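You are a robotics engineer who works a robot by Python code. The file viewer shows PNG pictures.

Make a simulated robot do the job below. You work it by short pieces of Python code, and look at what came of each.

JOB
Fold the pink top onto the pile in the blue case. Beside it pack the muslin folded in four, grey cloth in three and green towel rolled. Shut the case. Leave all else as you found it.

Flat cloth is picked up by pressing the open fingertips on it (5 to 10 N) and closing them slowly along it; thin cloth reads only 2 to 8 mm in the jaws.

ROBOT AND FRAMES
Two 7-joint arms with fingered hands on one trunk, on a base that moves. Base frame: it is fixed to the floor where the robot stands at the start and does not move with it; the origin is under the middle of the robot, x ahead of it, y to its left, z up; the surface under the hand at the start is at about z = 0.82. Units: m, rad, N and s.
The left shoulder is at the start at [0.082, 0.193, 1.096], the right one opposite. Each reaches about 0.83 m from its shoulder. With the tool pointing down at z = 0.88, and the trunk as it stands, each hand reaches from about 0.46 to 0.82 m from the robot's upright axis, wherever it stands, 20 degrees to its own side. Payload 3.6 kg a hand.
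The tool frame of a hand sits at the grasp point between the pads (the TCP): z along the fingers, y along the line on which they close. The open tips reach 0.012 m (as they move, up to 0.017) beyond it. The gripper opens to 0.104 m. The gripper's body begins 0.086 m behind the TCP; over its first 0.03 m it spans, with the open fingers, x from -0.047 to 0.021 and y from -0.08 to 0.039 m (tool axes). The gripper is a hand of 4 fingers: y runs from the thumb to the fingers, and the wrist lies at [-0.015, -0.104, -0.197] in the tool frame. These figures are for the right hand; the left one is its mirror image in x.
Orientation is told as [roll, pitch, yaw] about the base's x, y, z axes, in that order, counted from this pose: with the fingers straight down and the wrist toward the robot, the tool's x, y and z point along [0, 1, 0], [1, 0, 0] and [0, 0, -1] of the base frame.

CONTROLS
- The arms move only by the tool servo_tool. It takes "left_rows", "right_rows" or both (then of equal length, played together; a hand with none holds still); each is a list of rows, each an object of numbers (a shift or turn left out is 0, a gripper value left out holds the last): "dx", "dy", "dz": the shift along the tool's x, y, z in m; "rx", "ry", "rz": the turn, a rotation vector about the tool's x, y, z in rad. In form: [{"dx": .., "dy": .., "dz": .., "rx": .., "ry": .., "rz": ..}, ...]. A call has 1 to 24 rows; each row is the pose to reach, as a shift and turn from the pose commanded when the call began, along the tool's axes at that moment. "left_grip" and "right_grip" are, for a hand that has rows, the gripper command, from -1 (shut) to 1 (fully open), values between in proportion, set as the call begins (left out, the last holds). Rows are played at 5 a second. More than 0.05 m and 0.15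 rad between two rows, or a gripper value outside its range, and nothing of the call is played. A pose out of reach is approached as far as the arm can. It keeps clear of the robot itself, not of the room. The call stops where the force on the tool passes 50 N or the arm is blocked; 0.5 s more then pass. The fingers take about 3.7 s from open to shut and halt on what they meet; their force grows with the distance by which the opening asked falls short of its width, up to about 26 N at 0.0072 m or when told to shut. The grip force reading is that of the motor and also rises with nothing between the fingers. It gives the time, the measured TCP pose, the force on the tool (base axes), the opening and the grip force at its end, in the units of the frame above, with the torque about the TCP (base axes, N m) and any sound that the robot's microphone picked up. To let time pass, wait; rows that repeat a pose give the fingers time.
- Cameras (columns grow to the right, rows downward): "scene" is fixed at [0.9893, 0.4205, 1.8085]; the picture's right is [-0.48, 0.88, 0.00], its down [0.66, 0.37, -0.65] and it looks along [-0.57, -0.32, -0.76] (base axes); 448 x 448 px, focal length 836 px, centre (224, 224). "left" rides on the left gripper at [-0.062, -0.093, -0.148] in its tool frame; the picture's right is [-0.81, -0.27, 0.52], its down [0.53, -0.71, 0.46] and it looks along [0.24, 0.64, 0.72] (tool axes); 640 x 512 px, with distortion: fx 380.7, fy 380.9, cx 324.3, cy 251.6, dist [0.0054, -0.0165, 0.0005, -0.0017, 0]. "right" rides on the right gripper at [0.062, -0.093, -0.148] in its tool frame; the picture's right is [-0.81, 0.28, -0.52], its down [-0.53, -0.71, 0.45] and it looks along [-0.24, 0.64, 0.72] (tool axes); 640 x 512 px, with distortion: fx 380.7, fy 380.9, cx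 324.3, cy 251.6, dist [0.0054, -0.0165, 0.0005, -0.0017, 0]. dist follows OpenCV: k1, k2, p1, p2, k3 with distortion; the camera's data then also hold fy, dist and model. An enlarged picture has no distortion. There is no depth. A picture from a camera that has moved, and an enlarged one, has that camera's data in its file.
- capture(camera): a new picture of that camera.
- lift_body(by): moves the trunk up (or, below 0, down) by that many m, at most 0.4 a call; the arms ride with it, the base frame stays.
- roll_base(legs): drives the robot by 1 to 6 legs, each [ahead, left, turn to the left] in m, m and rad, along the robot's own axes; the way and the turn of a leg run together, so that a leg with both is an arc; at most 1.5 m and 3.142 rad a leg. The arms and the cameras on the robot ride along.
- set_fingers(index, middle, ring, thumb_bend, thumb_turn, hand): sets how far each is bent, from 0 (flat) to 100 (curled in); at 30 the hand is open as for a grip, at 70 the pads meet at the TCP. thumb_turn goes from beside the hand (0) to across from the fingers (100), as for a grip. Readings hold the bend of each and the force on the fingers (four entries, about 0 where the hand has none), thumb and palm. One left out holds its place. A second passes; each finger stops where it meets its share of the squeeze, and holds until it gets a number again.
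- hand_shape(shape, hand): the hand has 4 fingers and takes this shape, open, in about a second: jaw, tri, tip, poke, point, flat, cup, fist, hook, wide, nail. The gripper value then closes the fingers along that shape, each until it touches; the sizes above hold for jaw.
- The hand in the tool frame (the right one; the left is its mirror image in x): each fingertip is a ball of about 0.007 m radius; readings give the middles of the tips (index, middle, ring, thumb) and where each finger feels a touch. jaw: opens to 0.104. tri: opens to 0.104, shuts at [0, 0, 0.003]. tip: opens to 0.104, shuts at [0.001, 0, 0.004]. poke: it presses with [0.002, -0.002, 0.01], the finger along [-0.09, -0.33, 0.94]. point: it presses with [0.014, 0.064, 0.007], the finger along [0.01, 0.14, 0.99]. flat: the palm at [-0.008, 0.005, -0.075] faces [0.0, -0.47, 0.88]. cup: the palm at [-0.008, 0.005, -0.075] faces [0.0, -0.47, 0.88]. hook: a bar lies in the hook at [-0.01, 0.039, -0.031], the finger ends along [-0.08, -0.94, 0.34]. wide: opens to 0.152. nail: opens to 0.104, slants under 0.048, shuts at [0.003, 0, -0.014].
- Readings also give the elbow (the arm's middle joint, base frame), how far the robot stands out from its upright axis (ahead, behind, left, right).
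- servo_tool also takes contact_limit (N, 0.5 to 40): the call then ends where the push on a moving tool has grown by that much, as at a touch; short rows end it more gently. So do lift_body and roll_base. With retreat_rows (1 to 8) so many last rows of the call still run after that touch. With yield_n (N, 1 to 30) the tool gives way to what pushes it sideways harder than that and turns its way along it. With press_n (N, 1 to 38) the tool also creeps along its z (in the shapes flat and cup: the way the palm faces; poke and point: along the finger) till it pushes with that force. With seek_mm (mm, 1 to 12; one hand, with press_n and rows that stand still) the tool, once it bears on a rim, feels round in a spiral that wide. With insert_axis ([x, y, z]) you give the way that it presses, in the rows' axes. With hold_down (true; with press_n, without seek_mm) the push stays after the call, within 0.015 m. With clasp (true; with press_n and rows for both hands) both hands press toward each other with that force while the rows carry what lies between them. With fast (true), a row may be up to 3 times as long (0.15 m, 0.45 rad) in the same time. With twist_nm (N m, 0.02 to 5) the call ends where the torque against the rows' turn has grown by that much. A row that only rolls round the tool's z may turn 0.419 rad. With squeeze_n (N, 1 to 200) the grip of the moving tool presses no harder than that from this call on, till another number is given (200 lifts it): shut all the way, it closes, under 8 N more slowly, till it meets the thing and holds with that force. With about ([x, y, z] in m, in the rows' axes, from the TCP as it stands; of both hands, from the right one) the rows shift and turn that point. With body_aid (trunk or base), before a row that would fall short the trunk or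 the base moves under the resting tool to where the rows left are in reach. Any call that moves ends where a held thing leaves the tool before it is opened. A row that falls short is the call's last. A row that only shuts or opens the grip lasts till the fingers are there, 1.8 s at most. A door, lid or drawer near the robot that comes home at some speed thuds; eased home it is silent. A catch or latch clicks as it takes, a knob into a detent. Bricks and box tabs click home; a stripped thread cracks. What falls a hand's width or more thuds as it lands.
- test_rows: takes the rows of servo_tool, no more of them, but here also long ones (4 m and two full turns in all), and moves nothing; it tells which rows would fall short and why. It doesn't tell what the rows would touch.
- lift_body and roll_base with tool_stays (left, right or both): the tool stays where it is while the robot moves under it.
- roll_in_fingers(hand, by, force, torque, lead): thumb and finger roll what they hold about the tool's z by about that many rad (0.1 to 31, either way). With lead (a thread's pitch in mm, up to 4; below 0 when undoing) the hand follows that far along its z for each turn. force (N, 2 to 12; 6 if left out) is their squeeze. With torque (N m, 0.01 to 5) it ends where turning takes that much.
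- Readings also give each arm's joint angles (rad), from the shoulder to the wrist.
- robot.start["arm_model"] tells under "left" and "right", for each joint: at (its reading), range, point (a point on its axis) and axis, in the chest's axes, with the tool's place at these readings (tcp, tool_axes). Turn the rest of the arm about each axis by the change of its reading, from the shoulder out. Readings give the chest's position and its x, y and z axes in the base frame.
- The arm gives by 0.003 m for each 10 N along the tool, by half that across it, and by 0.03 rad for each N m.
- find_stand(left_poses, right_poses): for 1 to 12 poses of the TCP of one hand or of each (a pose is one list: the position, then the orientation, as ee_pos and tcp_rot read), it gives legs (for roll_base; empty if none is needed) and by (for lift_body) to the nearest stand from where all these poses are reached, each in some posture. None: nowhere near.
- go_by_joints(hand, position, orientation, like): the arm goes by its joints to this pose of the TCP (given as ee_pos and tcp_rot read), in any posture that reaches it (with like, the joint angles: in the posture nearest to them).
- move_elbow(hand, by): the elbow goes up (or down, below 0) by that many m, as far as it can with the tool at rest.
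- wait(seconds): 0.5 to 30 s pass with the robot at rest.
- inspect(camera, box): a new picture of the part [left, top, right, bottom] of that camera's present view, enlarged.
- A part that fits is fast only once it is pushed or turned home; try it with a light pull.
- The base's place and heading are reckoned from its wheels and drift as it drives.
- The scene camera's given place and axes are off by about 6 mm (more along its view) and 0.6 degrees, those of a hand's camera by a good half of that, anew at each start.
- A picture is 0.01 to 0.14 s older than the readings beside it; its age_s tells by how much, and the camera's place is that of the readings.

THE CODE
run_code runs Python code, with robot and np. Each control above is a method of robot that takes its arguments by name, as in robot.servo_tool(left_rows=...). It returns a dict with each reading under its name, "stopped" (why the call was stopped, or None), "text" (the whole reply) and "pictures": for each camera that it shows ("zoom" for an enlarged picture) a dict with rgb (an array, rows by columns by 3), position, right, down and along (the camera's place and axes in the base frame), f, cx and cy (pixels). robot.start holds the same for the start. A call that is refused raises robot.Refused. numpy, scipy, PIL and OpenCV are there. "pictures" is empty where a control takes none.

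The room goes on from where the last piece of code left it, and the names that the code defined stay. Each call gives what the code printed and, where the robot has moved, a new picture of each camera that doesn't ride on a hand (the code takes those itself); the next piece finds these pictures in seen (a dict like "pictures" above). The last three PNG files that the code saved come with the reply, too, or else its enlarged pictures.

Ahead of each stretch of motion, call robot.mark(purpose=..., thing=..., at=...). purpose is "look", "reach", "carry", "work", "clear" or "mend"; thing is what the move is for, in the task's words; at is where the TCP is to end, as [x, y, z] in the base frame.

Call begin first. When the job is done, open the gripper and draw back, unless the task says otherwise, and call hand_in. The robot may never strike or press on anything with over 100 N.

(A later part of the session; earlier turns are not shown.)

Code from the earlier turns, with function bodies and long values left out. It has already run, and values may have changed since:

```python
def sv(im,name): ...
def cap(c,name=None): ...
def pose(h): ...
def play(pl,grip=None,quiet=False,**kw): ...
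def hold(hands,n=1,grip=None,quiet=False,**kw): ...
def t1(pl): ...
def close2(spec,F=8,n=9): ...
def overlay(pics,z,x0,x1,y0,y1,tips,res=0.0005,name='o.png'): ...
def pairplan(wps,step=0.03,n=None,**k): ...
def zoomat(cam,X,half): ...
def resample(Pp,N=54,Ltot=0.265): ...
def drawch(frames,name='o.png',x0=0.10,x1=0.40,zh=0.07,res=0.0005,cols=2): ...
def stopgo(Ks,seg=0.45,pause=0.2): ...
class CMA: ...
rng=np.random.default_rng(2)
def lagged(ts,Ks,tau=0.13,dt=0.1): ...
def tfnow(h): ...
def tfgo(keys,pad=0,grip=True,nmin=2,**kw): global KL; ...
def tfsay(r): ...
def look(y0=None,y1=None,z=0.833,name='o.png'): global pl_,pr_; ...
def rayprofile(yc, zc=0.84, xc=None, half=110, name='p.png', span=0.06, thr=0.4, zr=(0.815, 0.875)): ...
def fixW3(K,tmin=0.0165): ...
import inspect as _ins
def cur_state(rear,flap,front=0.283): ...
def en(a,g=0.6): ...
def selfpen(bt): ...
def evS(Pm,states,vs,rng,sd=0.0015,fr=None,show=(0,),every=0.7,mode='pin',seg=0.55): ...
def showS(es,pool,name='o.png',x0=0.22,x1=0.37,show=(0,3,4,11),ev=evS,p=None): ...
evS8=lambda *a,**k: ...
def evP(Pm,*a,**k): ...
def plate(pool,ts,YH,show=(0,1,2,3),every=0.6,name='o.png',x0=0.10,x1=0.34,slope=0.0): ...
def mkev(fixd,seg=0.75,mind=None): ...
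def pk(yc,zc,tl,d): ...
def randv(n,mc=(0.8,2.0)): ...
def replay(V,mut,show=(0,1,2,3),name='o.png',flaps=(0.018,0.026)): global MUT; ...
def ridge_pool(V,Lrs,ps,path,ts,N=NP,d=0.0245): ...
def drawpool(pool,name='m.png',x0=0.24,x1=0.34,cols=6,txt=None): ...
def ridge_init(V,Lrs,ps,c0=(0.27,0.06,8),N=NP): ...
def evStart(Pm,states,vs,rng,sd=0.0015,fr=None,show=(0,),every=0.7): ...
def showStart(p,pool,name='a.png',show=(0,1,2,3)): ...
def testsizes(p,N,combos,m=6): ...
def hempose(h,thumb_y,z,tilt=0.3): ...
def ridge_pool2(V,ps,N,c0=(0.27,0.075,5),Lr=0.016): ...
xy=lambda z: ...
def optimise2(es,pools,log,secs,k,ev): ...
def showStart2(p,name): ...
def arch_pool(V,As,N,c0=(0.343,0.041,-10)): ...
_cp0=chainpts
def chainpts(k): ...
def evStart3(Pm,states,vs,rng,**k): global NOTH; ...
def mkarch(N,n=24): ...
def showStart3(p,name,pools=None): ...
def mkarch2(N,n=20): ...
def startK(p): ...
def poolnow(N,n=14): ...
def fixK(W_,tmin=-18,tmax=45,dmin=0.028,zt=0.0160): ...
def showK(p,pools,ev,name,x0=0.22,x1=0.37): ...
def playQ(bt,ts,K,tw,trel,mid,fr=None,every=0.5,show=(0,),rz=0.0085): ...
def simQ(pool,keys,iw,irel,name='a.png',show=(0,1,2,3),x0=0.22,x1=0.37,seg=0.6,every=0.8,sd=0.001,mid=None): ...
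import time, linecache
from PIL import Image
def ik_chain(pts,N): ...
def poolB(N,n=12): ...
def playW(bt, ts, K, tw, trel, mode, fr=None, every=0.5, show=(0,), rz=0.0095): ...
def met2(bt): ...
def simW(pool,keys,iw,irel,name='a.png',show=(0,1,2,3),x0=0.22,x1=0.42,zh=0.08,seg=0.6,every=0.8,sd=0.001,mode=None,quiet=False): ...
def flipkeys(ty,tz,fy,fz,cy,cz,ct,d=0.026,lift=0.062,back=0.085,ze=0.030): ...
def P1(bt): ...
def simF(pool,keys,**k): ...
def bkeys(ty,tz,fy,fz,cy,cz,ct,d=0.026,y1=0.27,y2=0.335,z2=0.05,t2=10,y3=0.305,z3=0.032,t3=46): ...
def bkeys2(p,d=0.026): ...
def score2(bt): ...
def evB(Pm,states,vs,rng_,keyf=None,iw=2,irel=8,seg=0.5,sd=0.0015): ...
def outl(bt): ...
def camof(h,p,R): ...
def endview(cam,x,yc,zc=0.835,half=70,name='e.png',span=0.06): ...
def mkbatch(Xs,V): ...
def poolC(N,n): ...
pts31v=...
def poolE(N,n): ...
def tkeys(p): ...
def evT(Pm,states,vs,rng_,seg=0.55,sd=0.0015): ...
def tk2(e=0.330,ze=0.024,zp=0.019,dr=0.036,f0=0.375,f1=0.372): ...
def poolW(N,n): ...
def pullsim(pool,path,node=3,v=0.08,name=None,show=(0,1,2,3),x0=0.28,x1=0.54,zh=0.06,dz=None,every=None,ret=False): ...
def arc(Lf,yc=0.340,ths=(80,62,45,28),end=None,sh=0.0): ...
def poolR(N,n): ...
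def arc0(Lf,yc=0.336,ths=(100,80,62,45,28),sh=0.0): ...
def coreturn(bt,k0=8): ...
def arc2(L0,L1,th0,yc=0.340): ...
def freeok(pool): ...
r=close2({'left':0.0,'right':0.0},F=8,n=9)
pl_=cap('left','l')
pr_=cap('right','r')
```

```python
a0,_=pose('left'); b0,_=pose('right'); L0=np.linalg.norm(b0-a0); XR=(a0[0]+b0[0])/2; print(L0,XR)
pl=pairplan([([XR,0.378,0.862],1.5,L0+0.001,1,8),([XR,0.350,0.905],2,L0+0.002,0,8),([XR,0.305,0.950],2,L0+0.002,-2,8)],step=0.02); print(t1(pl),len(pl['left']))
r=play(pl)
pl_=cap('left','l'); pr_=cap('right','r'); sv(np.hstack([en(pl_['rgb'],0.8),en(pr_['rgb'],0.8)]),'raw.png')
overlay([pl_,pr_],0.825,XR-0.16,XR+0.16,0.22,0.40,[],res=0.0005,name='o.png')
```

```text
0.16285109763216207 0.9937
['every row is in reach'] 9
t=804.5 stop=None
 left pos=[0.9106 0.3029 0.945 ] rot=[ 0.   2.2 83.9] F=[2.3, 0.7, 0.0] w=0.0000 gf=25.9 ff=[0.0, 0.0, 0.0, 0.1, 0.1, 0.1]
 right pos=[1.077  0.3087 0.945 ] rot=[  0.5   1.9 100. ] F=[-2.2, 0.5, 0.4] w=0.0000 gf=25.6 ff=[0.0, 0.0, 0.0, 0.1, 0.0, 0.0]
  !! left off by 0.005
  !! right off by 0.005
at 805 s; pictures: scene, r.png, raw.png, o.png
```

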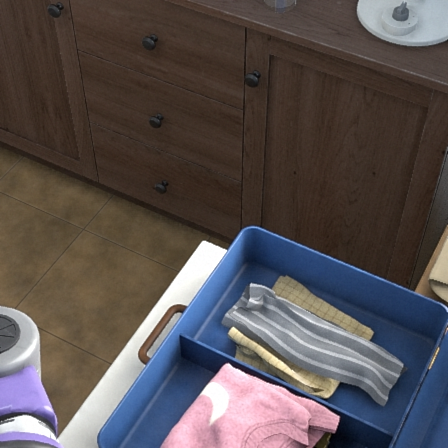

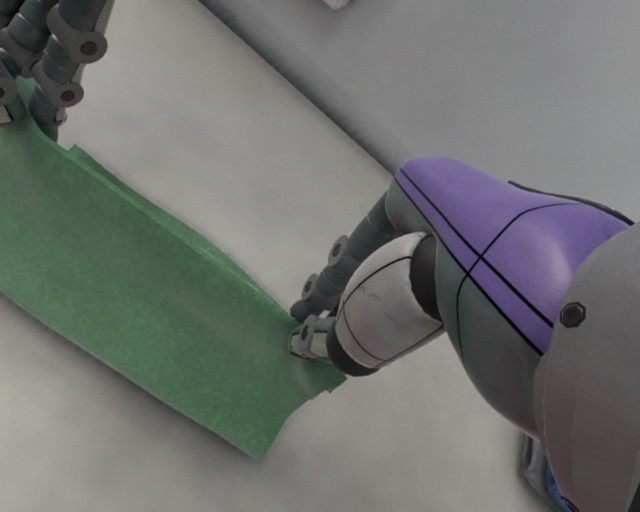

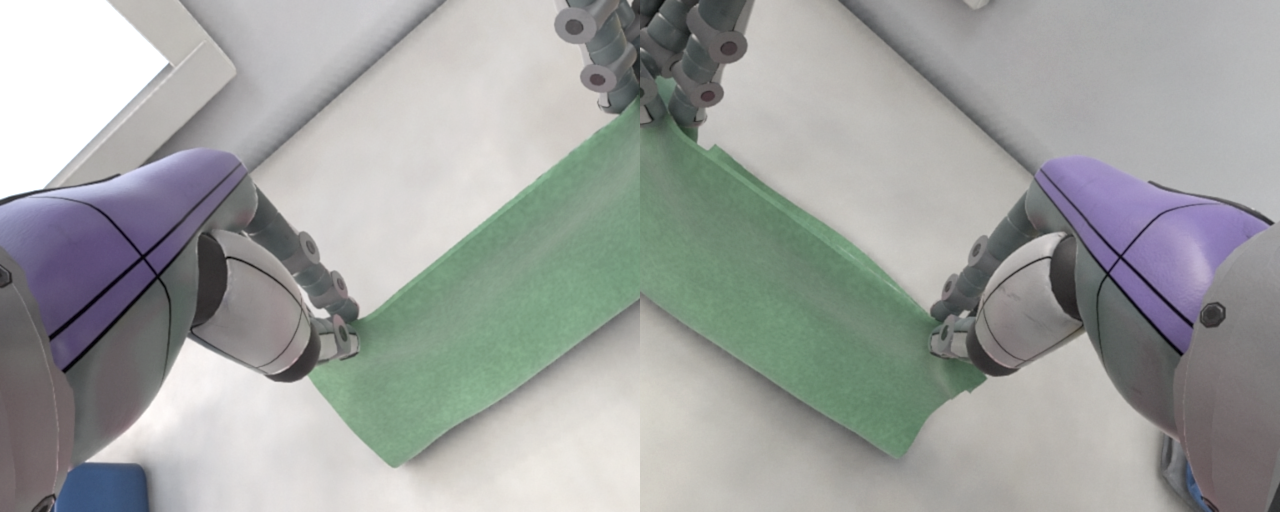

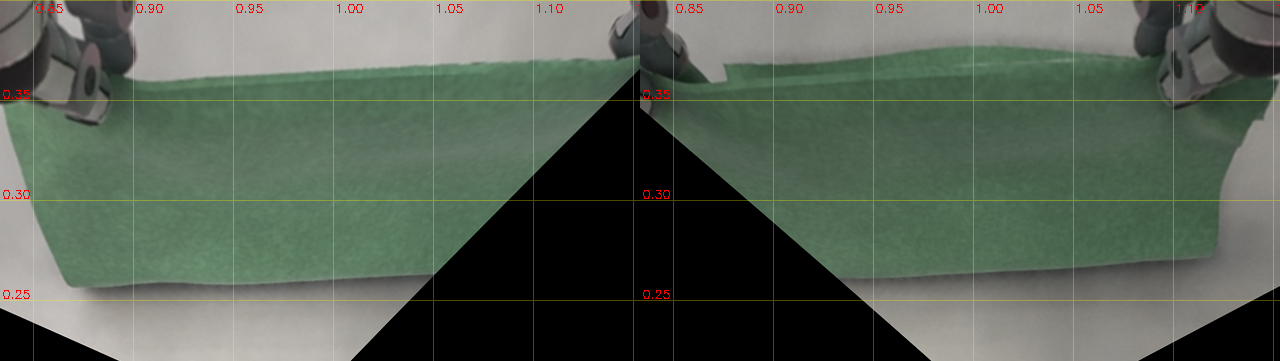

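```python
ks=sorted([k for k in linecache.cache if k.startswith('code')],key=lambda s:int(s[4:]))
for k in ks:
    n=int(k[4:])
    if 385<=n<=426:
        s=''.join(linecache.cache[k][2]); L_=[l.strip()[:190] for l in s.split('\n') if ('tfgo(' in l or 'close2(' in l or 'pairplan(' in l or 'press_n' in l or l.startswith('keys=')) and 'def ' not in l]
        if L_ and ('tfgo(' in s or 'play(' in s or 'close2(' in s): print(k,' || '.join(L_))
za=zoomat('right',[0.95,0.36,0.83],110); sv(en(za['rgb'],0.7),'raw.png')
```

```text
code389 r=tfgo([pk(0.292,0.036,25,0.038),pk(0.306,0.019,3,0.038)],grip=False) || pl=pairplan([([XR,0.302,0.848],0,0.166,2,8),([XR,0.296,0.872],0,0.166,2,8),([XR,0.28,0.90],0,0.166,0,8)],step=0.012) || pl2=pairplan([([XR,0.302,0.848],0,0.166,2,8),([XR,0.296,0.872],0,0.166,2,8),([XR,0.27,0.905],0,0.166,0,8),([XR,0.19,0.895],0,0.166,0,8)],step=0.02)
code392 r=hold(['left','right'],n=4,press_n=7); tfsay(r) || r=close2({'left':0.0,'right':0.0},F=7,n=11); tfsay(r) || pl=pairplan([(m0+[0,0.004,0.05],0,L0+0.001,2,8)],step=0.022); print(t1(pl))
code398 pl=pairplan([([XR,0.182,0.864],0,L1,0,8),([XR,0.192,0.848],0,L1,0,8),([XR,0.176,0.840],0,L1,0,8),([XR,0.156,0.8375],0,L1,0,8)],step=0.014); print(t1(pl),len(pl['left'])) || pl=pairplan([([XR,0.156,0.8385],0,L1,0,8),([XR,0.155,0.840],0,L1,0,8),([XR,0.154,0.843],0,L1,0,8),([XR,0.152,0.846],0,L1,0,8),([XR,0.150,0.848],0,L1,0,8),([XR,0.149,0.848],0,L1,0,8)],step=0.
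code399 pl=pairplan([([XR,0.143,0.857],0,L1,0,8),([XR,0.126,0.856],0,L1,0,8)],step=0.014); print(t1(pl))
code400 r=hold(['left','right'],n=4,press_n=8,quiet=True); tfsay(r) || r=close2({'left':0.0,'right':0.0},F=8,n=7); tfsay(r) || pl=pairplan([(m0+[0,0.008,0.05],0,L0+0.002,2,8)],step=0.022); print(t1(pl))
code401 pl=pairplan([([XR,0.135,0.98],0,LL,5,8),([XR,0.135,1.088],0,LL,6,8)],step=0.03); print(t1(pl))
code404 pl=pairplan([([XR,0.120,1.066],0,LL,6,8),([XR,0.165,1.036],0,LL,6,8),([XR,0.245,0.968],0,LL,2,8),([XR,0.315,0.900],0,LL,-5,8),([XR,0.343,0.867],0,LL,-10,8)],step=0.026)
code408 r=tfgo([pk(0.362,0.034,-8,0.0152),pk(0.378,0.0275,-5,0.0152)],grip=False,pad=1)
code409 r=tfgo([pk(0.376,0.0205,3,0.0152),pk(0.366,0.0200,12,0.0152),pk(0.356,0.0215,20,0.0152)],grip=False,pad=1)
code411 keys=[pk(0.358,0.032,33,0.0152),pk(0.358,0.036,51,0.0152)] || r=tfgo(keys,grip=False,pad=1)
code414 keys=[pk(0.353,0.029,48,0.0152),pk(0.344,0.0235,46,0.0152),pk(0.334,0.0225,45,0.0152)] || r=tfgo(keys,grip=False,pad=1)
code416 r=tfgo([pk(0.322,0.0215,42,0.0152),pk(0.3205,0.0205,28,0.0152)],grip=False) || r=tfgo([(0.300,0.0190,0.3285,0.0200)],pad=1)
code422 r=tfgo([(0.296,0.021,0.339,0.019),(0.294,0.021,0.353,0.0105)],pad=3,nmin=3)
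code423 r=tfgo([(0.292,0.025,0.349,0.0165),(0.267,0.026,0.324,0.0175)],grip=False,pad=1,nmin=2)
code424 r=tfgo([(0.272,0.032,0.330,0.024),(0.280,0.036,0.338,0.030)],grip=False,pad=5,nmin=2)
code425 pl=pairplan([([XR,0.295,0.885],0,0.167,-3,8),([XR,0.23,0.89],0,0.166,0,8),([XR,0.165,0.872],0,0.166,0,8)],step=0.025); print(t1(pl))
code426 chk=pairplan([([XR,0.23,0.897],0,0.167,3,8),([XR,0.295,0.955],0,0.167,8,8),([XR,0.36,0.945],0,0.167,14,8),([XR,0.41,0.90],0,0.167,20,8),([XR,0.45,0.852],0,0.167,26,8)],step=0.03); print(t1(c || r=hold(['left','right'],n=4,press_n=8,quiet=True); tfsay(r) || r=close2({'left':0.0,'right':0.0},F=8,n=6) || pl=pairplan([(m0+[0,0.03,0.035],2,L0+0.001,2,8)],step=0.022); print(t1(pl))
at 805 s; pictures: raw.png
```

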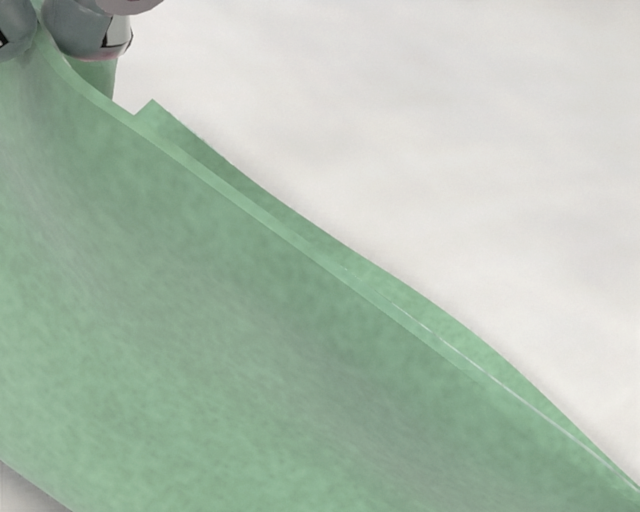

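```python
pts=rayprofile(0.30,0.925,0.995,half=130,span=0.05,name='p.png',thr=0.45)
print(np.round(pts[::3,1:],3))
za=zoomat('right',[0.915,0.303,0.94],70); zb=zoomat('left',[1.07,0.306,0.94],70); zc=zoomat('left',[0.915,0.303,0.94],70); zd=zoomat('right',[1.075,0.306,0.94],70)
sv(np.vstack([np.hstack([en(za['rgb'],0.7),en(zb['rgb'],0.7)]),np.hstack([en(zc['rgb'],0.7),en(zd['rgb'],0.7)])]),'raw.png'); print(tfnow('left'),tfnow('right'))
```

```text
[[0.334 0.934 0.577]
 [0.333 0.933 0.61 ]
 [0.291 0.941 0.796]
 [0.29  0.938 0.748]
 [0.289 0.935 0.801]
 [0.288 0.932 0.707]
 [0.288 0.928 0.716]
 [0.288 0.923 0.67 ]
 [0.287 0.918 0.749]
 [0.287 0.913 0.73 ]
 [0.287 0.908 0.594]
 [0.286 0.903 0.619]
 [0.286 0.896 0.67 ]
 [0.285 0.891 0.792]
 [0.283 0.888 0.826]
 [0.282 0.886 0.895]
 [0.28  0.882 0.844]
 [0.278 0.88  0.953]
 [0.276 0.877 0.851]
 [0.275 0.874 0.899]
 [0.273 0.872 0.845]
 [0.27  0.868 0.88 ]]
[0.2938 0.1205 0.3045 0.1194] [0.2973 0.121  0.3111 0.1194]
at 805 s; pictures: p.png, raw.png
```

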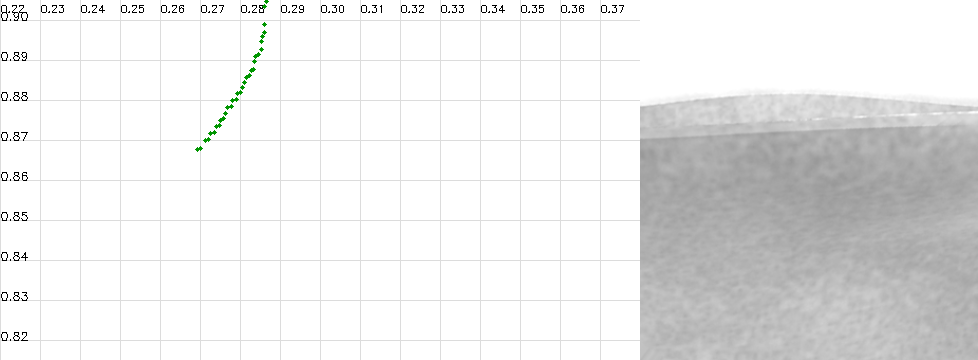

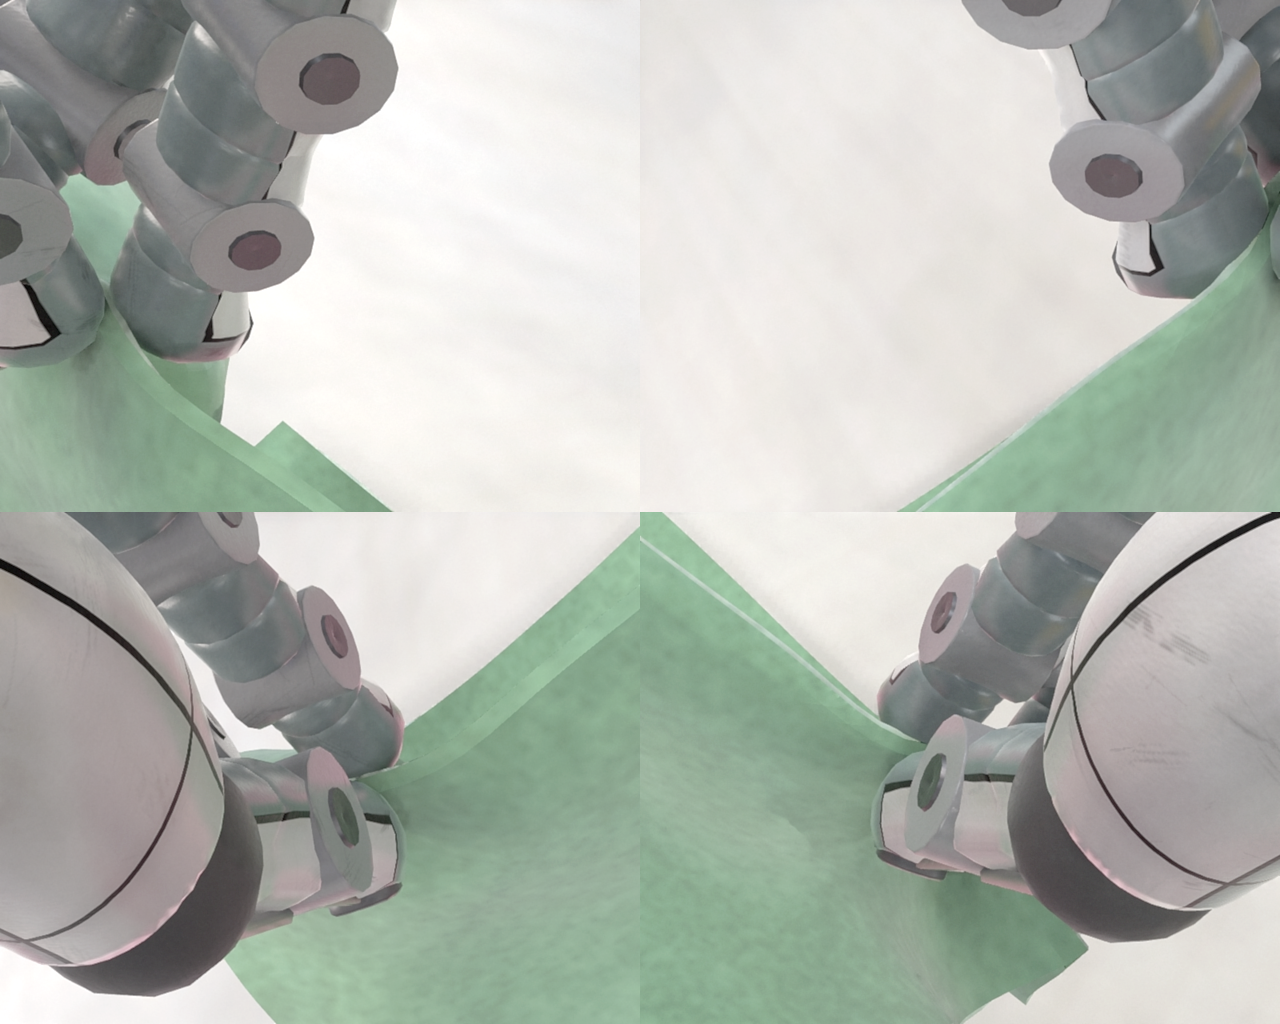

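```python
robot.mark(purpose='look',thing='green towel',at=[0.911,0.292,0.95])
pl=pairplan([([XR,0.294,0.950],2,0.1645,-16,8)],step=0.025); tt=t1(pl); print(tt,len(pl['left']))
if tt==['every row is in reach']:
    r=play(pl)
    pl_=cap('left','l'); pr_=cap('right','r'); sv(np.hstack([en(pl_['rgb'],0.8),en(pr_['rgb'],0.8)]),'raw.png')
    overlay([pl_,pr_],0.827,XR-0.16,XR+0.16,0.24,0.42,[],res=0.0005,name='o.png')
```

```text
['every row is in reach'] 5
t=806.7 stop=None
 left pos=[0.9116 0.2902 0.9502] rot=[-2.3 15.9 83.7] F=[1.2, 0.3, -0.3] w=0.0000 gf=25.5 ff=[0.0, 0.1, 0.0, 0.1, 0.0, 0.1]
 right pos=[1.076  0.2965 0.9501] rot=[  2.2  16.1 100. ] F=[-0.7, 0.6, 0.5] w=0.0000 gf=25.9 ff=[0.1, 0.0, 0.0, 0.1, 0.0, 0.0]
at 807 s; pictures: scene, r.png, raw.png, o.png
```

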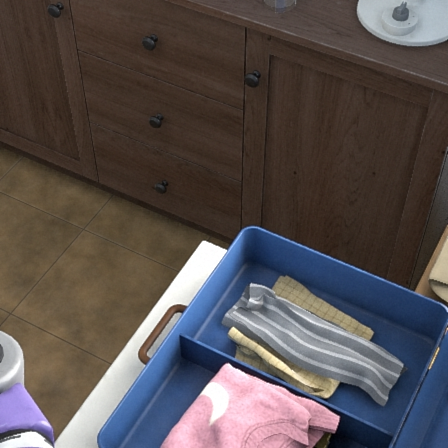

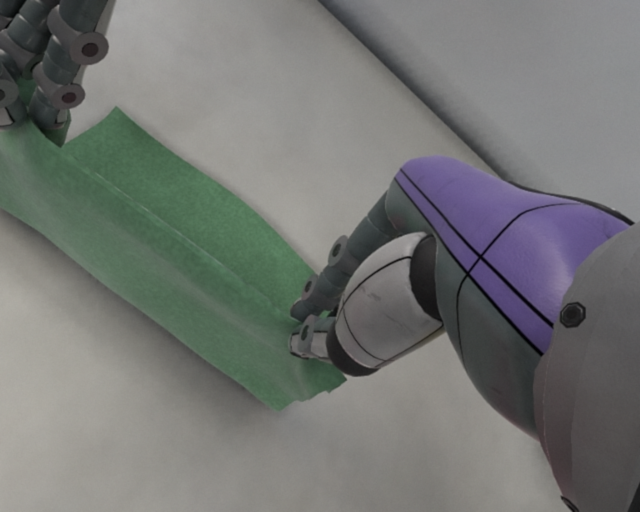

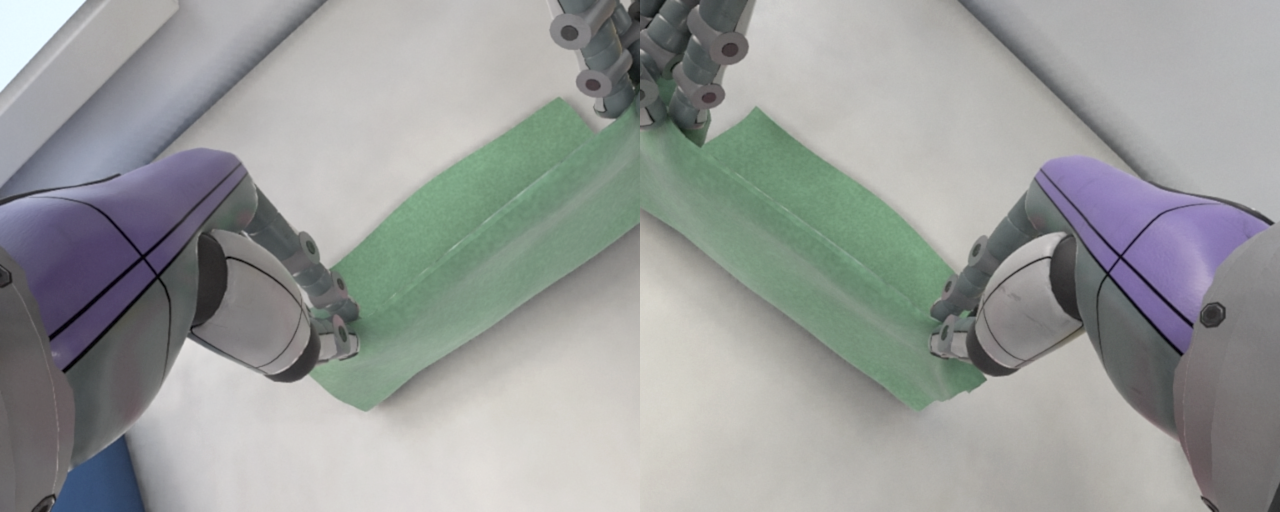

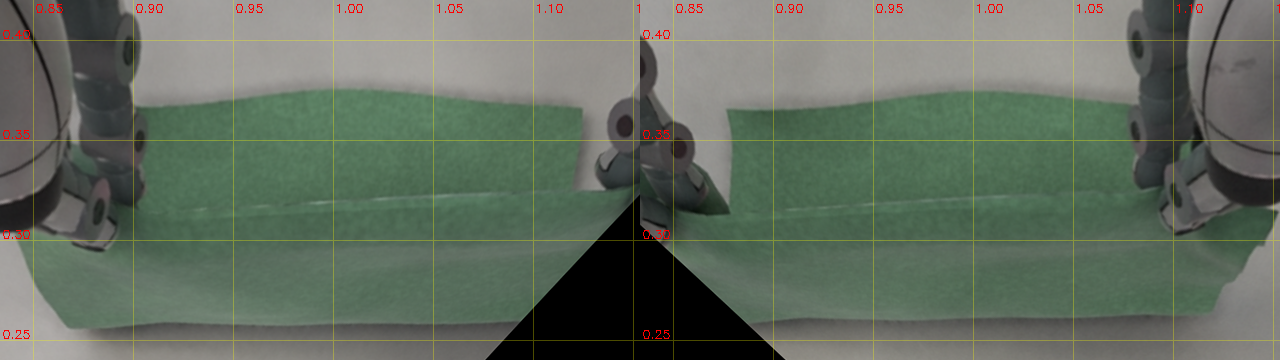

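```python
def verts(angs,y0=0.10):
    # polygon of 15 edges from the tail end; angs: headings (deg) of the last edges
    a=np.radians([0]*(15-len(angs))+list(angs)); Zv=y0+0.00275j+np.r_[0,np.cumsum(0.265/15*np.exp(1j*a))]; return np.c_[Zv.real,Zv.imag]
shapes={'V2':verts([10,155,185]),'curl3':verts([75,175,215]),'V3':verts([10,155,185,182]),'curl4':verts([75,175,205,195]),'tuck':verts([70,165,215,345,365])}
fr_=[]
for c in (0.015,0.0175,0.020,0.0225):
  for aa in (0.0,0.5):
    V_=[dict(c=c*(1+0.15*aa),aa=aa,muc=0.6,muf=1,mut=0.8)]*6
    Xs=[resample(s,31,0.26499) for s in shapes.values()]+[resample(np.array(pts31v)-[0.04,0],31)]
    bt=mkbatch(Xs,V_); bt.run(1.5); fr_+=[(bt.X(b),[],'%s c%.4f a%.1f'%((list(shapes)+['pack'])[b],c,aa)) for b in range(6)]
drawch(fr_,'o.png',x0=0.25,x1=0.38,zh=0.045,cols=6,res=0.0006)
```

```text
at 807 s; pictures: o.png
```

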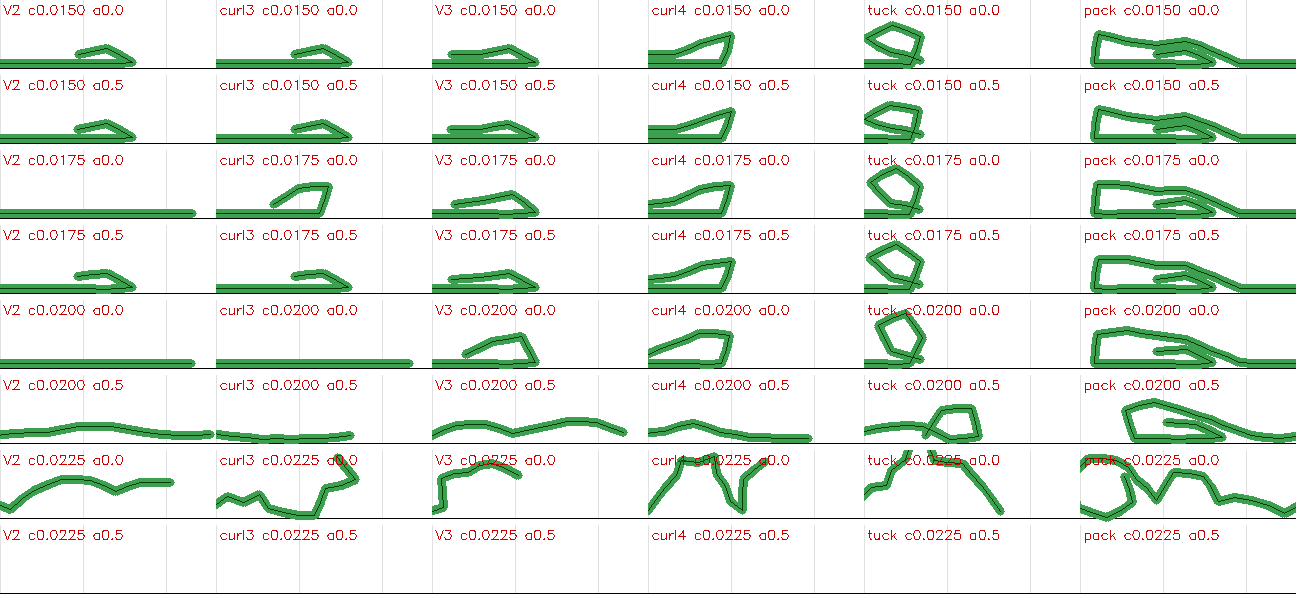

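```python
def vC(n): 
    V=randv(n,(0.35,1.0))
    for v in V: v['aa']=rng.uniform(0,0.15); v['c']=rng.uniform(0.0168,0.0188)*(1+0.2*v['aa'])
    return V
def playH(bt,ts,K,nodes,loc,trel,mode,fr=None,every=0.5,show=(0,)):
    # nodes are clamped at loc (hand frame: real=toward fingers, imag=up the hand) until trel
    ts=np.array(ts); K=np.array(K); n=int(ts[-1]/bt.dt/16); bt.k=0; nxt=0; mid=np.array(mode)>0; loc=np.array(loc)[None,:]
    def at(t):
        j=min(np.searchsorted(ts,t,'right')-1,len(ts)-2); u=(t-ts[j])/(ts[j+1]-ts[j]); k=K[:,j]*(1-u)+K[:,j+1]*u
        c=((k[:,0]+k[:,2])+1j*(k[:,1]+k[:,3]))/2; D=(k[:,2]-k[:,0])+1j*(k[:,3]-k[:,1]); C=_cp0(k); C[mid]+=0.3j
        return C,c[:,None]+loc*(D/np.abs(D))[:,None]
    for i in range(n+1):
        t=i*16*bt.dt; C,w0=at(t); C1,w1=at(t+16*bt.dt); CV=(C1-C)/(16*bt.dt); wv=(w1-w0)/(16*bt.dt)
        if fr is not None and (t>=nxt or i==n):
            nxt+=every; tn=bt.turns(); xy=lambda z:np.array([z.real,z.imag])
            for b in show: fr.setdefault(b,[]).append((bt.X(b),[(xy(C[b,a]),xy(C[b,c]),r) for a,c,r in [(0,1,.007),(1,2,.008),(2,3,.009),(4,5,.007),(5,6,.009)]],'t%.1f %.2f'%(t,tn[b])))
        if i<n:
            for j in range(16):
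                bt.step(C+CV*(j*bt.dt),CV)
                if t<trel: bt.Z[:,nodes]=w0+wv*(j+1)*bt.dt; bt.V[:,nodes]=wv
def ridge0(yh=0.352,zh=0.03):
    c=yh+1j*zh; a=c+0.005j; l1=a+(-0.0028-0.0084j); l0=a+(0.0028-0.0084j); v2=l1+(l1-a); v0=l0+(l0-a); v3=v2+0.01767*np.exp(1j*np.radians(228)); 
    v4=v3.real-np.sqrt(0.01767**2-(v3.imag-0.00275)**2)+0.00275j; Vv=[v4-0.01767*k for k in range(11,0,-1)]+[v4,v3,v2,a,v0]; Zv=np.array(Vv); Z_=np.empty(31,complex); Z_[::2]=Zv; Z_[1::2]=(Zv[1:]+Zv[:-1])/2
    return np.c_[Z_.real,Z_.imag]
LOC=[-0.0028-0.0034j,0.005j,0.0028-0.0034j]
def simH(V,keys,irel,name=None,show=(0,1,2,3),x0=0.25,x1=0.38,zh=0.06,seg=0.6,sd=0.0015,every=0.8,X0=None,nodes=(27,28,29),loc=LOC):
    X0=ridge0() if X0 is None else X0
    Ks=np.array([np.vstack([keys[0],np.array(keys[1:])+rng.normal(0,sd,2)[[0,1,0,1]]*[1.5,0.7,1.5,0.7]]) for _ in V]); Ks=np.concatenate([Ks,Ks[:,-1:]],1)
    ts,KK=stopgo(Ks,seg,0.2); bt=mkbatch([X0]*len(V),V); fr={}
    playH(bt,*lagged(ts,KK,0.08),list(nodes),loc,irel*(seg+0.2)+0.05,[i%2 for i in range(len(V))],fr,every,show)
    if name: drawch([fr[b][i] for i in range(len(fr[show[0]])) for b in show],name,x0=x0,x1=x1,zh=zh,cols=len(show),res=0.0006)
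    return bt
def nedges(bt):
    # number of edges from the tip to the rearmost hinge, and the turn
    return (30-2*bt.Z[:,::2].real.argmax(1))//2,bt.turns()
VC=vC(24); print(ridge0()[0])
D_=0.024
for yr,zr,tl in [(0.315,0.024,30),(0.305,0.022,30),(0.295,0.022,30),(0.305,0.03,45),(0.305,0.02,10),(0.295,0.02,10),(0.285,0.02,20)]:
    keys=[pk(0.352,0.03,0,D_),pk(0.335,0.036,tl*0.5,D_),pk(yr,zr,tl,D_),pk(yr-0.006,zr,tl,0.044),pk(yr-0.01,0.06,tl,0.05)]
    bt=simH(VC,keys,2); ne,tn=nedges(bt); print(yr,zr,tl,np.where(tn>0.35,ne,0)[::2],np.where(tn>0.35,ne,0)[1::2],np.round(np.median(bt.Z[:,0].real),3))
keys=[pk(0.352,0.03,0,D_),pk(0.335,0.036,15,D_),pk(0.305,0.022,30,D_),pk(0.299,0.022,30,0.044),pk(0.295,0.06,30,0.05)]
bt=simH(VC,keys,2,'a.png',show=(0,1,2,3,4,5),every=0.4)
```

```text
[0.1227 0.0027]
0.315 0.024 30 [0 0 0 0 0 0 0 0 0 0 0 0] [0 0 0 0 0 0 0 0 0 0 0 0] 0.123
0.305 0.022 30 [0 0 0 0 0 0 0 0 0 0 0 0] [2 3 2 3 0 2 3 3 3 0 0 0] 0.116
0.295 0.022 30 [3 3 3 3 3 3 0 0 0 0 3 3] [3 3 3 4 0 3 3 4 3 4 3 3] 0.122
0.305 0.03 45 [0 0 0 0 0 0 0 0 0 0 0 0] [0 0 0 0 0 0 0 0 0 3 0 0] 0.123
0.305 0.02 10 [0 0 0 0 0 0 0 0 0 0 0 0] [0 0 0 0 0 0 0 0 0 0 0 0] 0.11
0.295 0.02 10 [0 0 0 0 0 0 0 0 0 0 0 0] [0 0 0 0 0 0 0 0 0 0 0 0] 0.099
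0.285 0.02 20 [0 4 0 0 4 0 4 0 0 0 0 4] [0 4 0 4 4 0 0 4 0 0 0 4] 0.095
at 807 s; pictures: a.png
```

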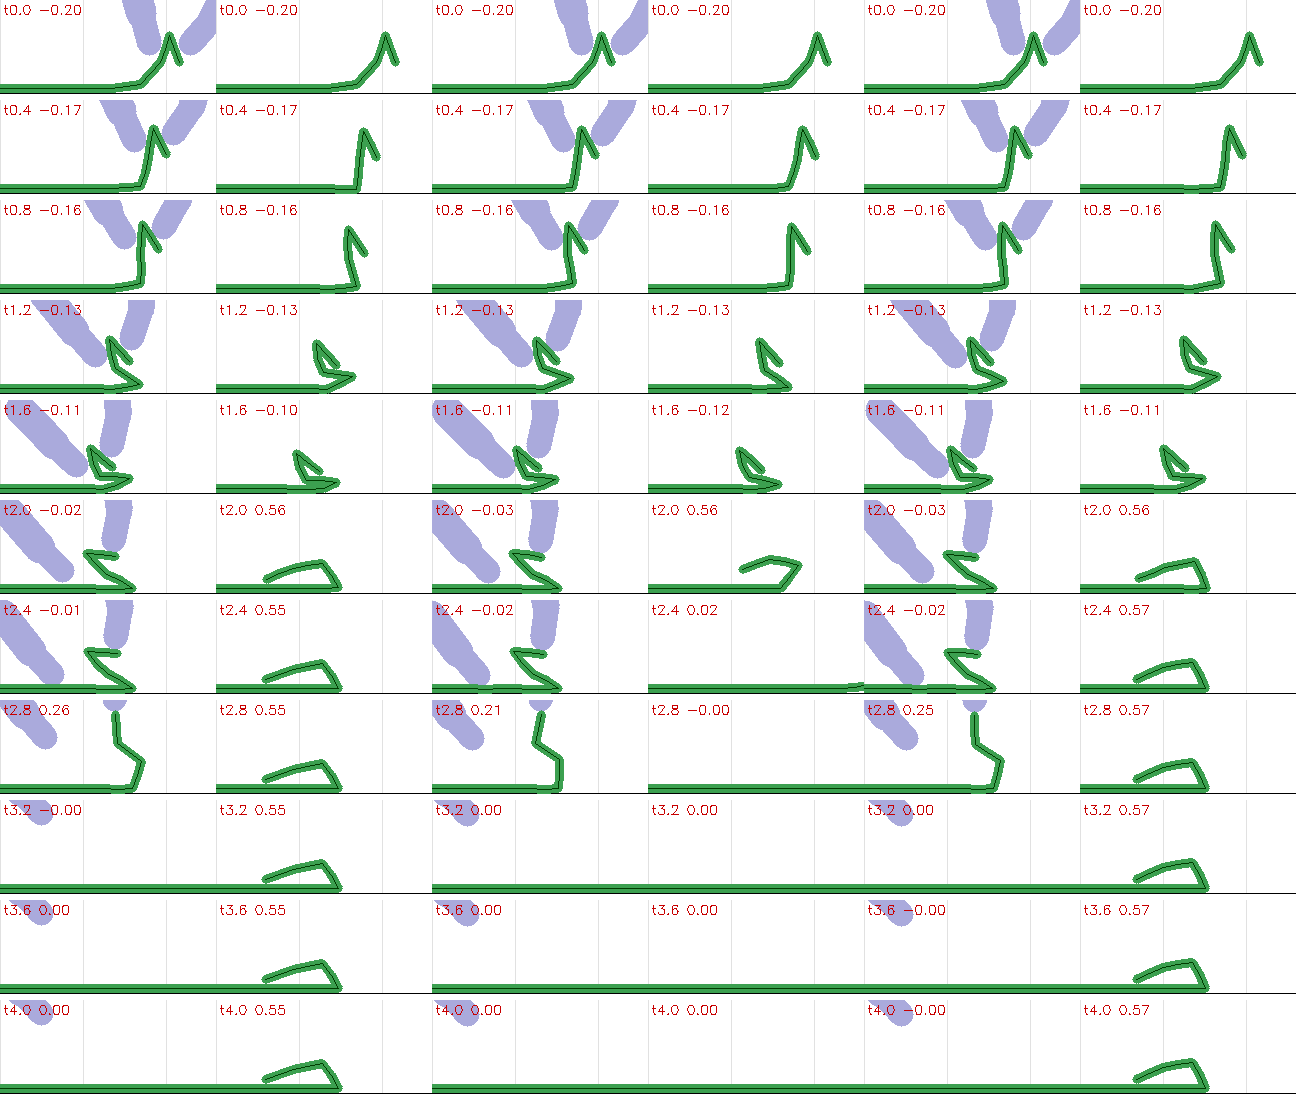

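```python
def hkeys(p):
    y1,z1,t1_,y2,z2,t2,ty3,tz3,fy3,fz3,y4,z4,y5,z5=p; t1_,t2=np.clip([t1_,t2],-10,48); z2=max(z2,0.0145+0.012*np.sin(np.radians(abs(t2)))); z1=max(z1,0.02)
    K3=np.array([ty3,max(tz3,0.0135),fy3,max(fz3,0.014)]); D=(K3[2]-K3[0])+1j*(K3[3]-K3[1]); d=np.clip(abs(D),0.034,0.06); tl=np.clip(np.degrees(np.angle(D)),t2-15,min(48,t2+15)); c3=((K3[0]+K3[2])/2,max((K3[1]+K3[3])/2,0.0135+d/2*abs(np.sin(np.radians(tl)))))
    zmin=0.0135+d/2*abs(np.sin(np.radians(tl)))
    return [pk(0.352,0.03,0,D_),pk(y1,z1,t1_,D_),pk(y2,z2,t2,D_),pk(*c3,tl,d),pk(y4,max(z4,zmin),tl,d),pk(y5,max(z5,zmin),tl,d),pk(y5-0.005,0.075,tl,d)]
def evH(Pm,states,vs,rng_,seg=0.5,sd=0.0015):
    X0=ridge0(); nz=[rng_.normal(0,sd,2)[[0,1,0,1]]*[2,0.7,2,0.7] for _ in vs]; Ks=[];V=[]
    for p in Pm:
        k=np.array(hkeys(p))
        for v,z in zip(vs,nz): kk=k+z; kk[0]=k[0]; Ks.append(kk); V.append(v)
    Ks=np.array(Ks); Ks=np.concatenate([Ks,Ks[:,-1:]],1); ts,KK=stopgo(Ks,seg,0.1); bt=mkbatch([X0]*len(V),V)
    playH(bt,*lagged(ts,KK,0.08),[27,28,29],LOC,2*(seg+0.1)+0.05,[i%2 for i in range(len(V))]); tn=bt.turns()
    tip=bt.Z[:,-1].real-bt.Z[:,0].real; sc=np.where(tn>0.35,1-np.clip(np.abs(tip-0.170)-0.012,0,1)*25,-0.5)
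    return sc.reshape(len(Pm),-1),np.c_[tn,tip],bt,Ks
PH=[((None,None,None),v) for v in vC(40)]
xh=[0.335,0.036,15,0.300,0.024,32,0.280,0.015,0.314,0.036,0.275,0.028,0.255,0.035]
esH=CMA(xh,[0.008,0.004,10,0.005,0.003,8,0.005,0.003,0.005,0.004,0.008,0.004,0.01,0.005],20,4); lgH=[]; optimise2(esH,[PH],lgH,200,10,evH); print(np.round(esH.mean(),4)); print(lgH[::5]); print(np.round(hkeys(esH.mean()),4))
sc,Mx,bt,_=evH([esH.mean()],None,[p[1] for p in PH],rng); print(np.round(sc,1),np.round(Mx[:,1],3))
bt=simH(VC,hkeys(esH.mean()),2,'a.png',show=(0,1,2,3,4,5),every=0.8,x0=0.235,x1=0.365)
```

```text
45 0.68 [(0.86, 1.0), (0.89, 1.0), (1.0, 1.0), (0.87, 1.0), (0.89, 1.0), (1.0, 1.0)]
[ 0.3561  0.0419  7.2661  0.3053  0.0279 31.9795  0.2724  0.0151  0.3266  0.0244  0.2819  0.0277  0.2108  0.0364]
[(0.56, 0.98), (0.76, 1.0), (0.69, 1.0), (0.77, 1.0), (0.7, 1.0), (0.83, 1.0), (0.85, 1.0), (0.99, 1.0), (0.89, 1.0)]
[[0.34   0.03   0.364  0.03  ]
 [0.3442 0.0404 0.368  0.0435]
 [0.2952 0.0216 0.3155 0.0343]
 [0.2732 0.0135 0.3258 0.0296]
 [0.2556 0.0197 0.3082 0.0357]
 [0.1845 0.0283 0.2371 0.0444]
 [0.1795 0.067  0.2321 0.083 ]]
[[ 1.   1.   1.   1.   1.   1.   1.   1.   1.   1.   1.   1.   1.   1.   1.   1.   1.   1.   1.   1.   1.   1.   1.   1.   1.   1.   1.   1.  -0.5
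   1.   1.   1.   1.   1.   1.   1.   1.   1.   1.   1. ]] [0.167 0.163 0.168 0.167 0.164 0.163 0.17  0.162 0.168 0.166 0.164 0.165 0.167 0.168 0.165 0.164 0.174 0.162 0.165 0.165 0.167 0.165 0.167 0.164
 0.165 0.164 0.166 0.163 0.265 0.165 0.165 0.163 0.167 0.165 0.167 0.166 0.172 0.164 0.164 0.165]
at 807 s; pictures: a.png
```

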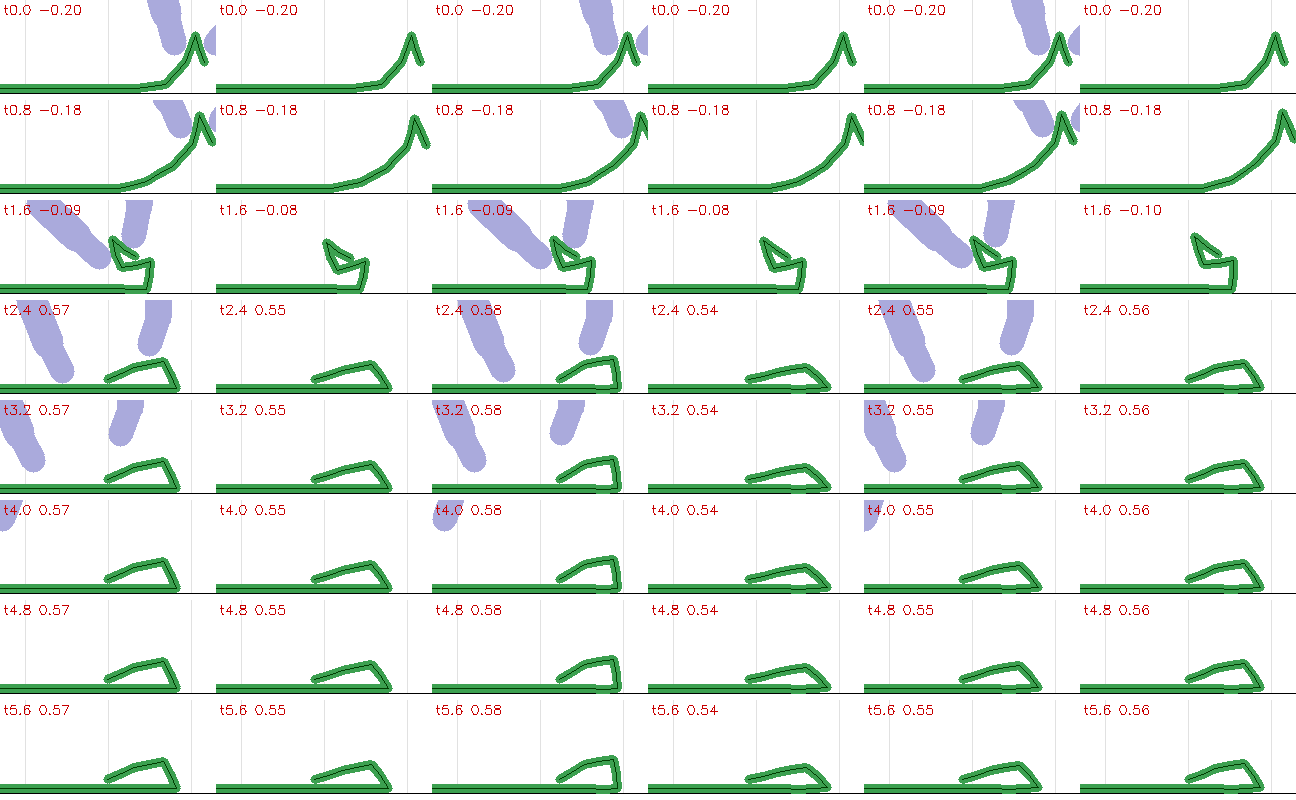

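```python
sc,Mx,btc,_=evH([esH.mean()],None,[p[1] for p in PH],rng)
PCu=[]
for b in range(btc.n):
    if sc[0,b]>0.9: X_=btc.X(b); X_=X_-[X_[24,0]-0.33,0]; PCu.append(((X_,None,None),PH[b][1]))
print(len(PCu),PCu[0][0][0][0])
def arcA(L0,L1,th0=95,yc=0.295):
    ths=np.linspace(th0,13,6); Ls=np.interp(ths,[13,45,th0],[L1,L1+(L0-L1)*0.3,L0])
    return [(0.175,0.045),(0.225,0.095)]+[(yc+L*np.cos(np.radians(t)),0.003+L*np.sin(np.radians(t))) for t,L in zip(ths,Ls)]
for L0,L1 in [(0.125,0.125),(0.135,0.125),(0.135,0.135),(0.145,0.125),(0.145,0.135),(0.145,0.145),(0.155,0.135),(0.155,0.145),(0.163,0.135),(0.163,0.15),(0.172,0.14),(0.172,0.155)]:
    pool=PCu[:16]; dz=(rng.normal(0,0.003,len(pool))+1j*rng.normal(0,0.003,len(pool)))
    bt=pullsim(pool,arcA(L0,L1),v=0.12,dz=dz,node=3); p1=P1(bt); ok=coreturn(bt)>0.8; print(L0,L1,np.where(ok,p1,0).astype(int))
bt=pullsim(PCu,arcA(0.145,0.135),name='a.png',x0=0.24,x1=0.50,v=0.12)
```

```text
40 [0.1181 0.0027]
0.125 0.125 [121 120 111 114 111 111 121 120 118 112 115 123 114 119 126 121]
0.135 0.125 [111 114 111 112 109 111 112 112 111 110 112 111 109 112 111 112]
0.135 0.135 [105 110 105 112 105 109 105 110 111  95 105 105 103 104 108 111]
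0.145 0.125 [111 108 111 111 109 110 110 109 112 109 112 110 110 112 110 112]
0.145 0.135 [105 109 110 106 110 110  97 105 108 104 108 108   0 105 108 105]
0.145 0.145 [102 102  95 103 105  90   0  97  93  93  95  92   0  95  91 103]
0.155 0.135 [  0   0   0   0 109   0   0   0   0 105   0   0   0   0   0   0]
0.155 0.145 [ 0  0  0  0  0  0  0 98  0  0  0  0  0 94  0  0]
0.163 0.135 [0 0 0 0 0 0 0 0 0 0 0 0 0 0 0 0]
0.163 0.15 [0 0 0 0 0 0 0 0 0 0 0 0 0 0 0 0]
0.172 0.14 [0 0 0 0 0 0 0 0 0 0 0 0 0 0 0 0]
0.172 0.155 [0 0 0 0 0 0 0 0 0 0 0 0 0 0 0 0]
at 807 s; pictures: a.png
```

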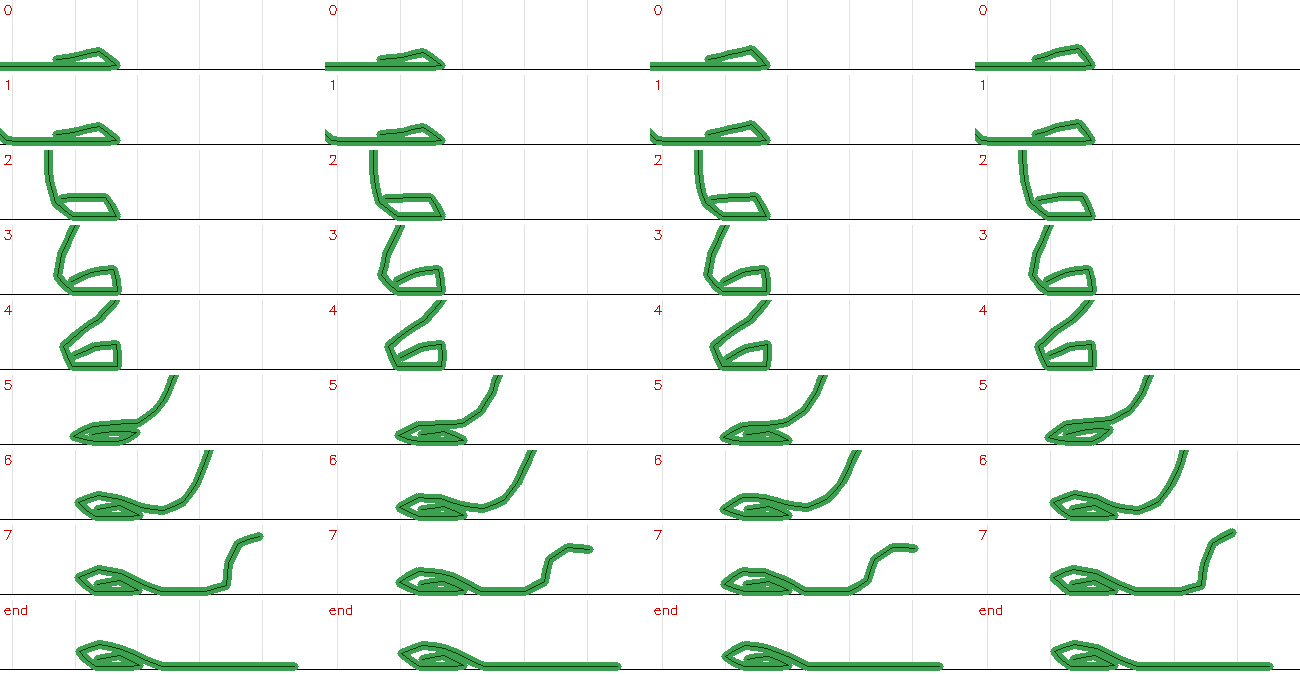

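```python
srcW=_ins.getsource(playW).replace("dd=np.abs(Rl.real*0.7+1j*Rl.imag); Wm=dd<rz;","Wm=(np.abs(Rl.real)<0.0085)&(Rl.imag>-0.0035)&(Rl.imag<0.008);")
exec(srcW)
def poolA(n,L0=0.136,L1=0.136):
    pool=[PCu[i%len(PCu)] for i in range(n)]; dz=(rng.normal(0,0.004,n)+1j*rng.normal(0,0.003,n))
    bt=pullsim(pool,arcA(L0,L1),v=0.12,dz=dz,node=3); out=[]
    for b in range(n):
        if coreturn(bt)[b]>0.8 and abs(bt.turns()[b]-coreturn(bt)[b])<0.2:
            X_=bt.X(b); out.append(((X_-[X_[22:,0].max()-0.358,0],None,None),pool[b][1]))
    return out
PA0=poolA(16,0.128,0.12); PA=poolA(44); print(len(PA0),len(PA))
bt=mkbatch([p[0][0] for p in PA],[p[1] for p in PA]); print(np.round(np.median(outl(bt),0),3),P1(bt))
keys=[(0.312,0.04,0.374,0.036),(0.312,0.0175,0.374,0.012),pk(0.356,0.0147,-12,0.023),pk(0.348,0.07,-2,0.023),pk(0.346,0.09,0,0.04)]
bt,_=simW(PA0,keys,2,3,'a.png',show=(0,1,3,4),x0=0.27,x1=0.46,mode=[0,1]*8 if len(PA0)==16 else [i%2 for i in range(len(PA0))]); print(P1(bt),np.round(outl(bt)[:,[0,2]].T,3))
```

```text
16 44
[0.306 0.354 0.481 0.023 0.018 0.325] [105. 105. 108. 105. 105. 110. 105. 109. 110.  96. 109. 105. 108. 104. 109. 106. 112. 105. 111. 109. 103. 105. 109. 102. 111. 108. 109. 108. 104.
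 111. 110. 108. 105. 105. 112. 110. 105.  93. 110. 105. 105. 110. 105. 105.]
turn [1.   1.02 0.5  1.   1.   1.   0.5  0.5  0.5  1.   1.   1.   1.02 1.01 1.   1.  ]
wind [ 0.52  0.75 -0.02  0.52  0.52  1.51  0.99  0.99  0.99  0.52  0.52  1.51  0.59  0.53  1.51  0.52]
neg 0.10 W 0.076 H 0.022 front 0.297 tailend 0.431
[164. 151. 220. 141. 141. 144.  71.  71.  71. 145. 155. 145. 144. 142. 148. 143.] [[0.299 0.294 0.304 0.299 0.284 0.283 0.303 0.301 0.299 0.289 0.299 0.287 0.29  0.292 0.268 0.295]
 [0.423 0.445 0.42  0.44  0.425 0.422 0.463 0.462 0.466 0.427 0.43  0.425 0.446 0.432 0.403 0.435]]
at 807 s; pictures: a.png
```

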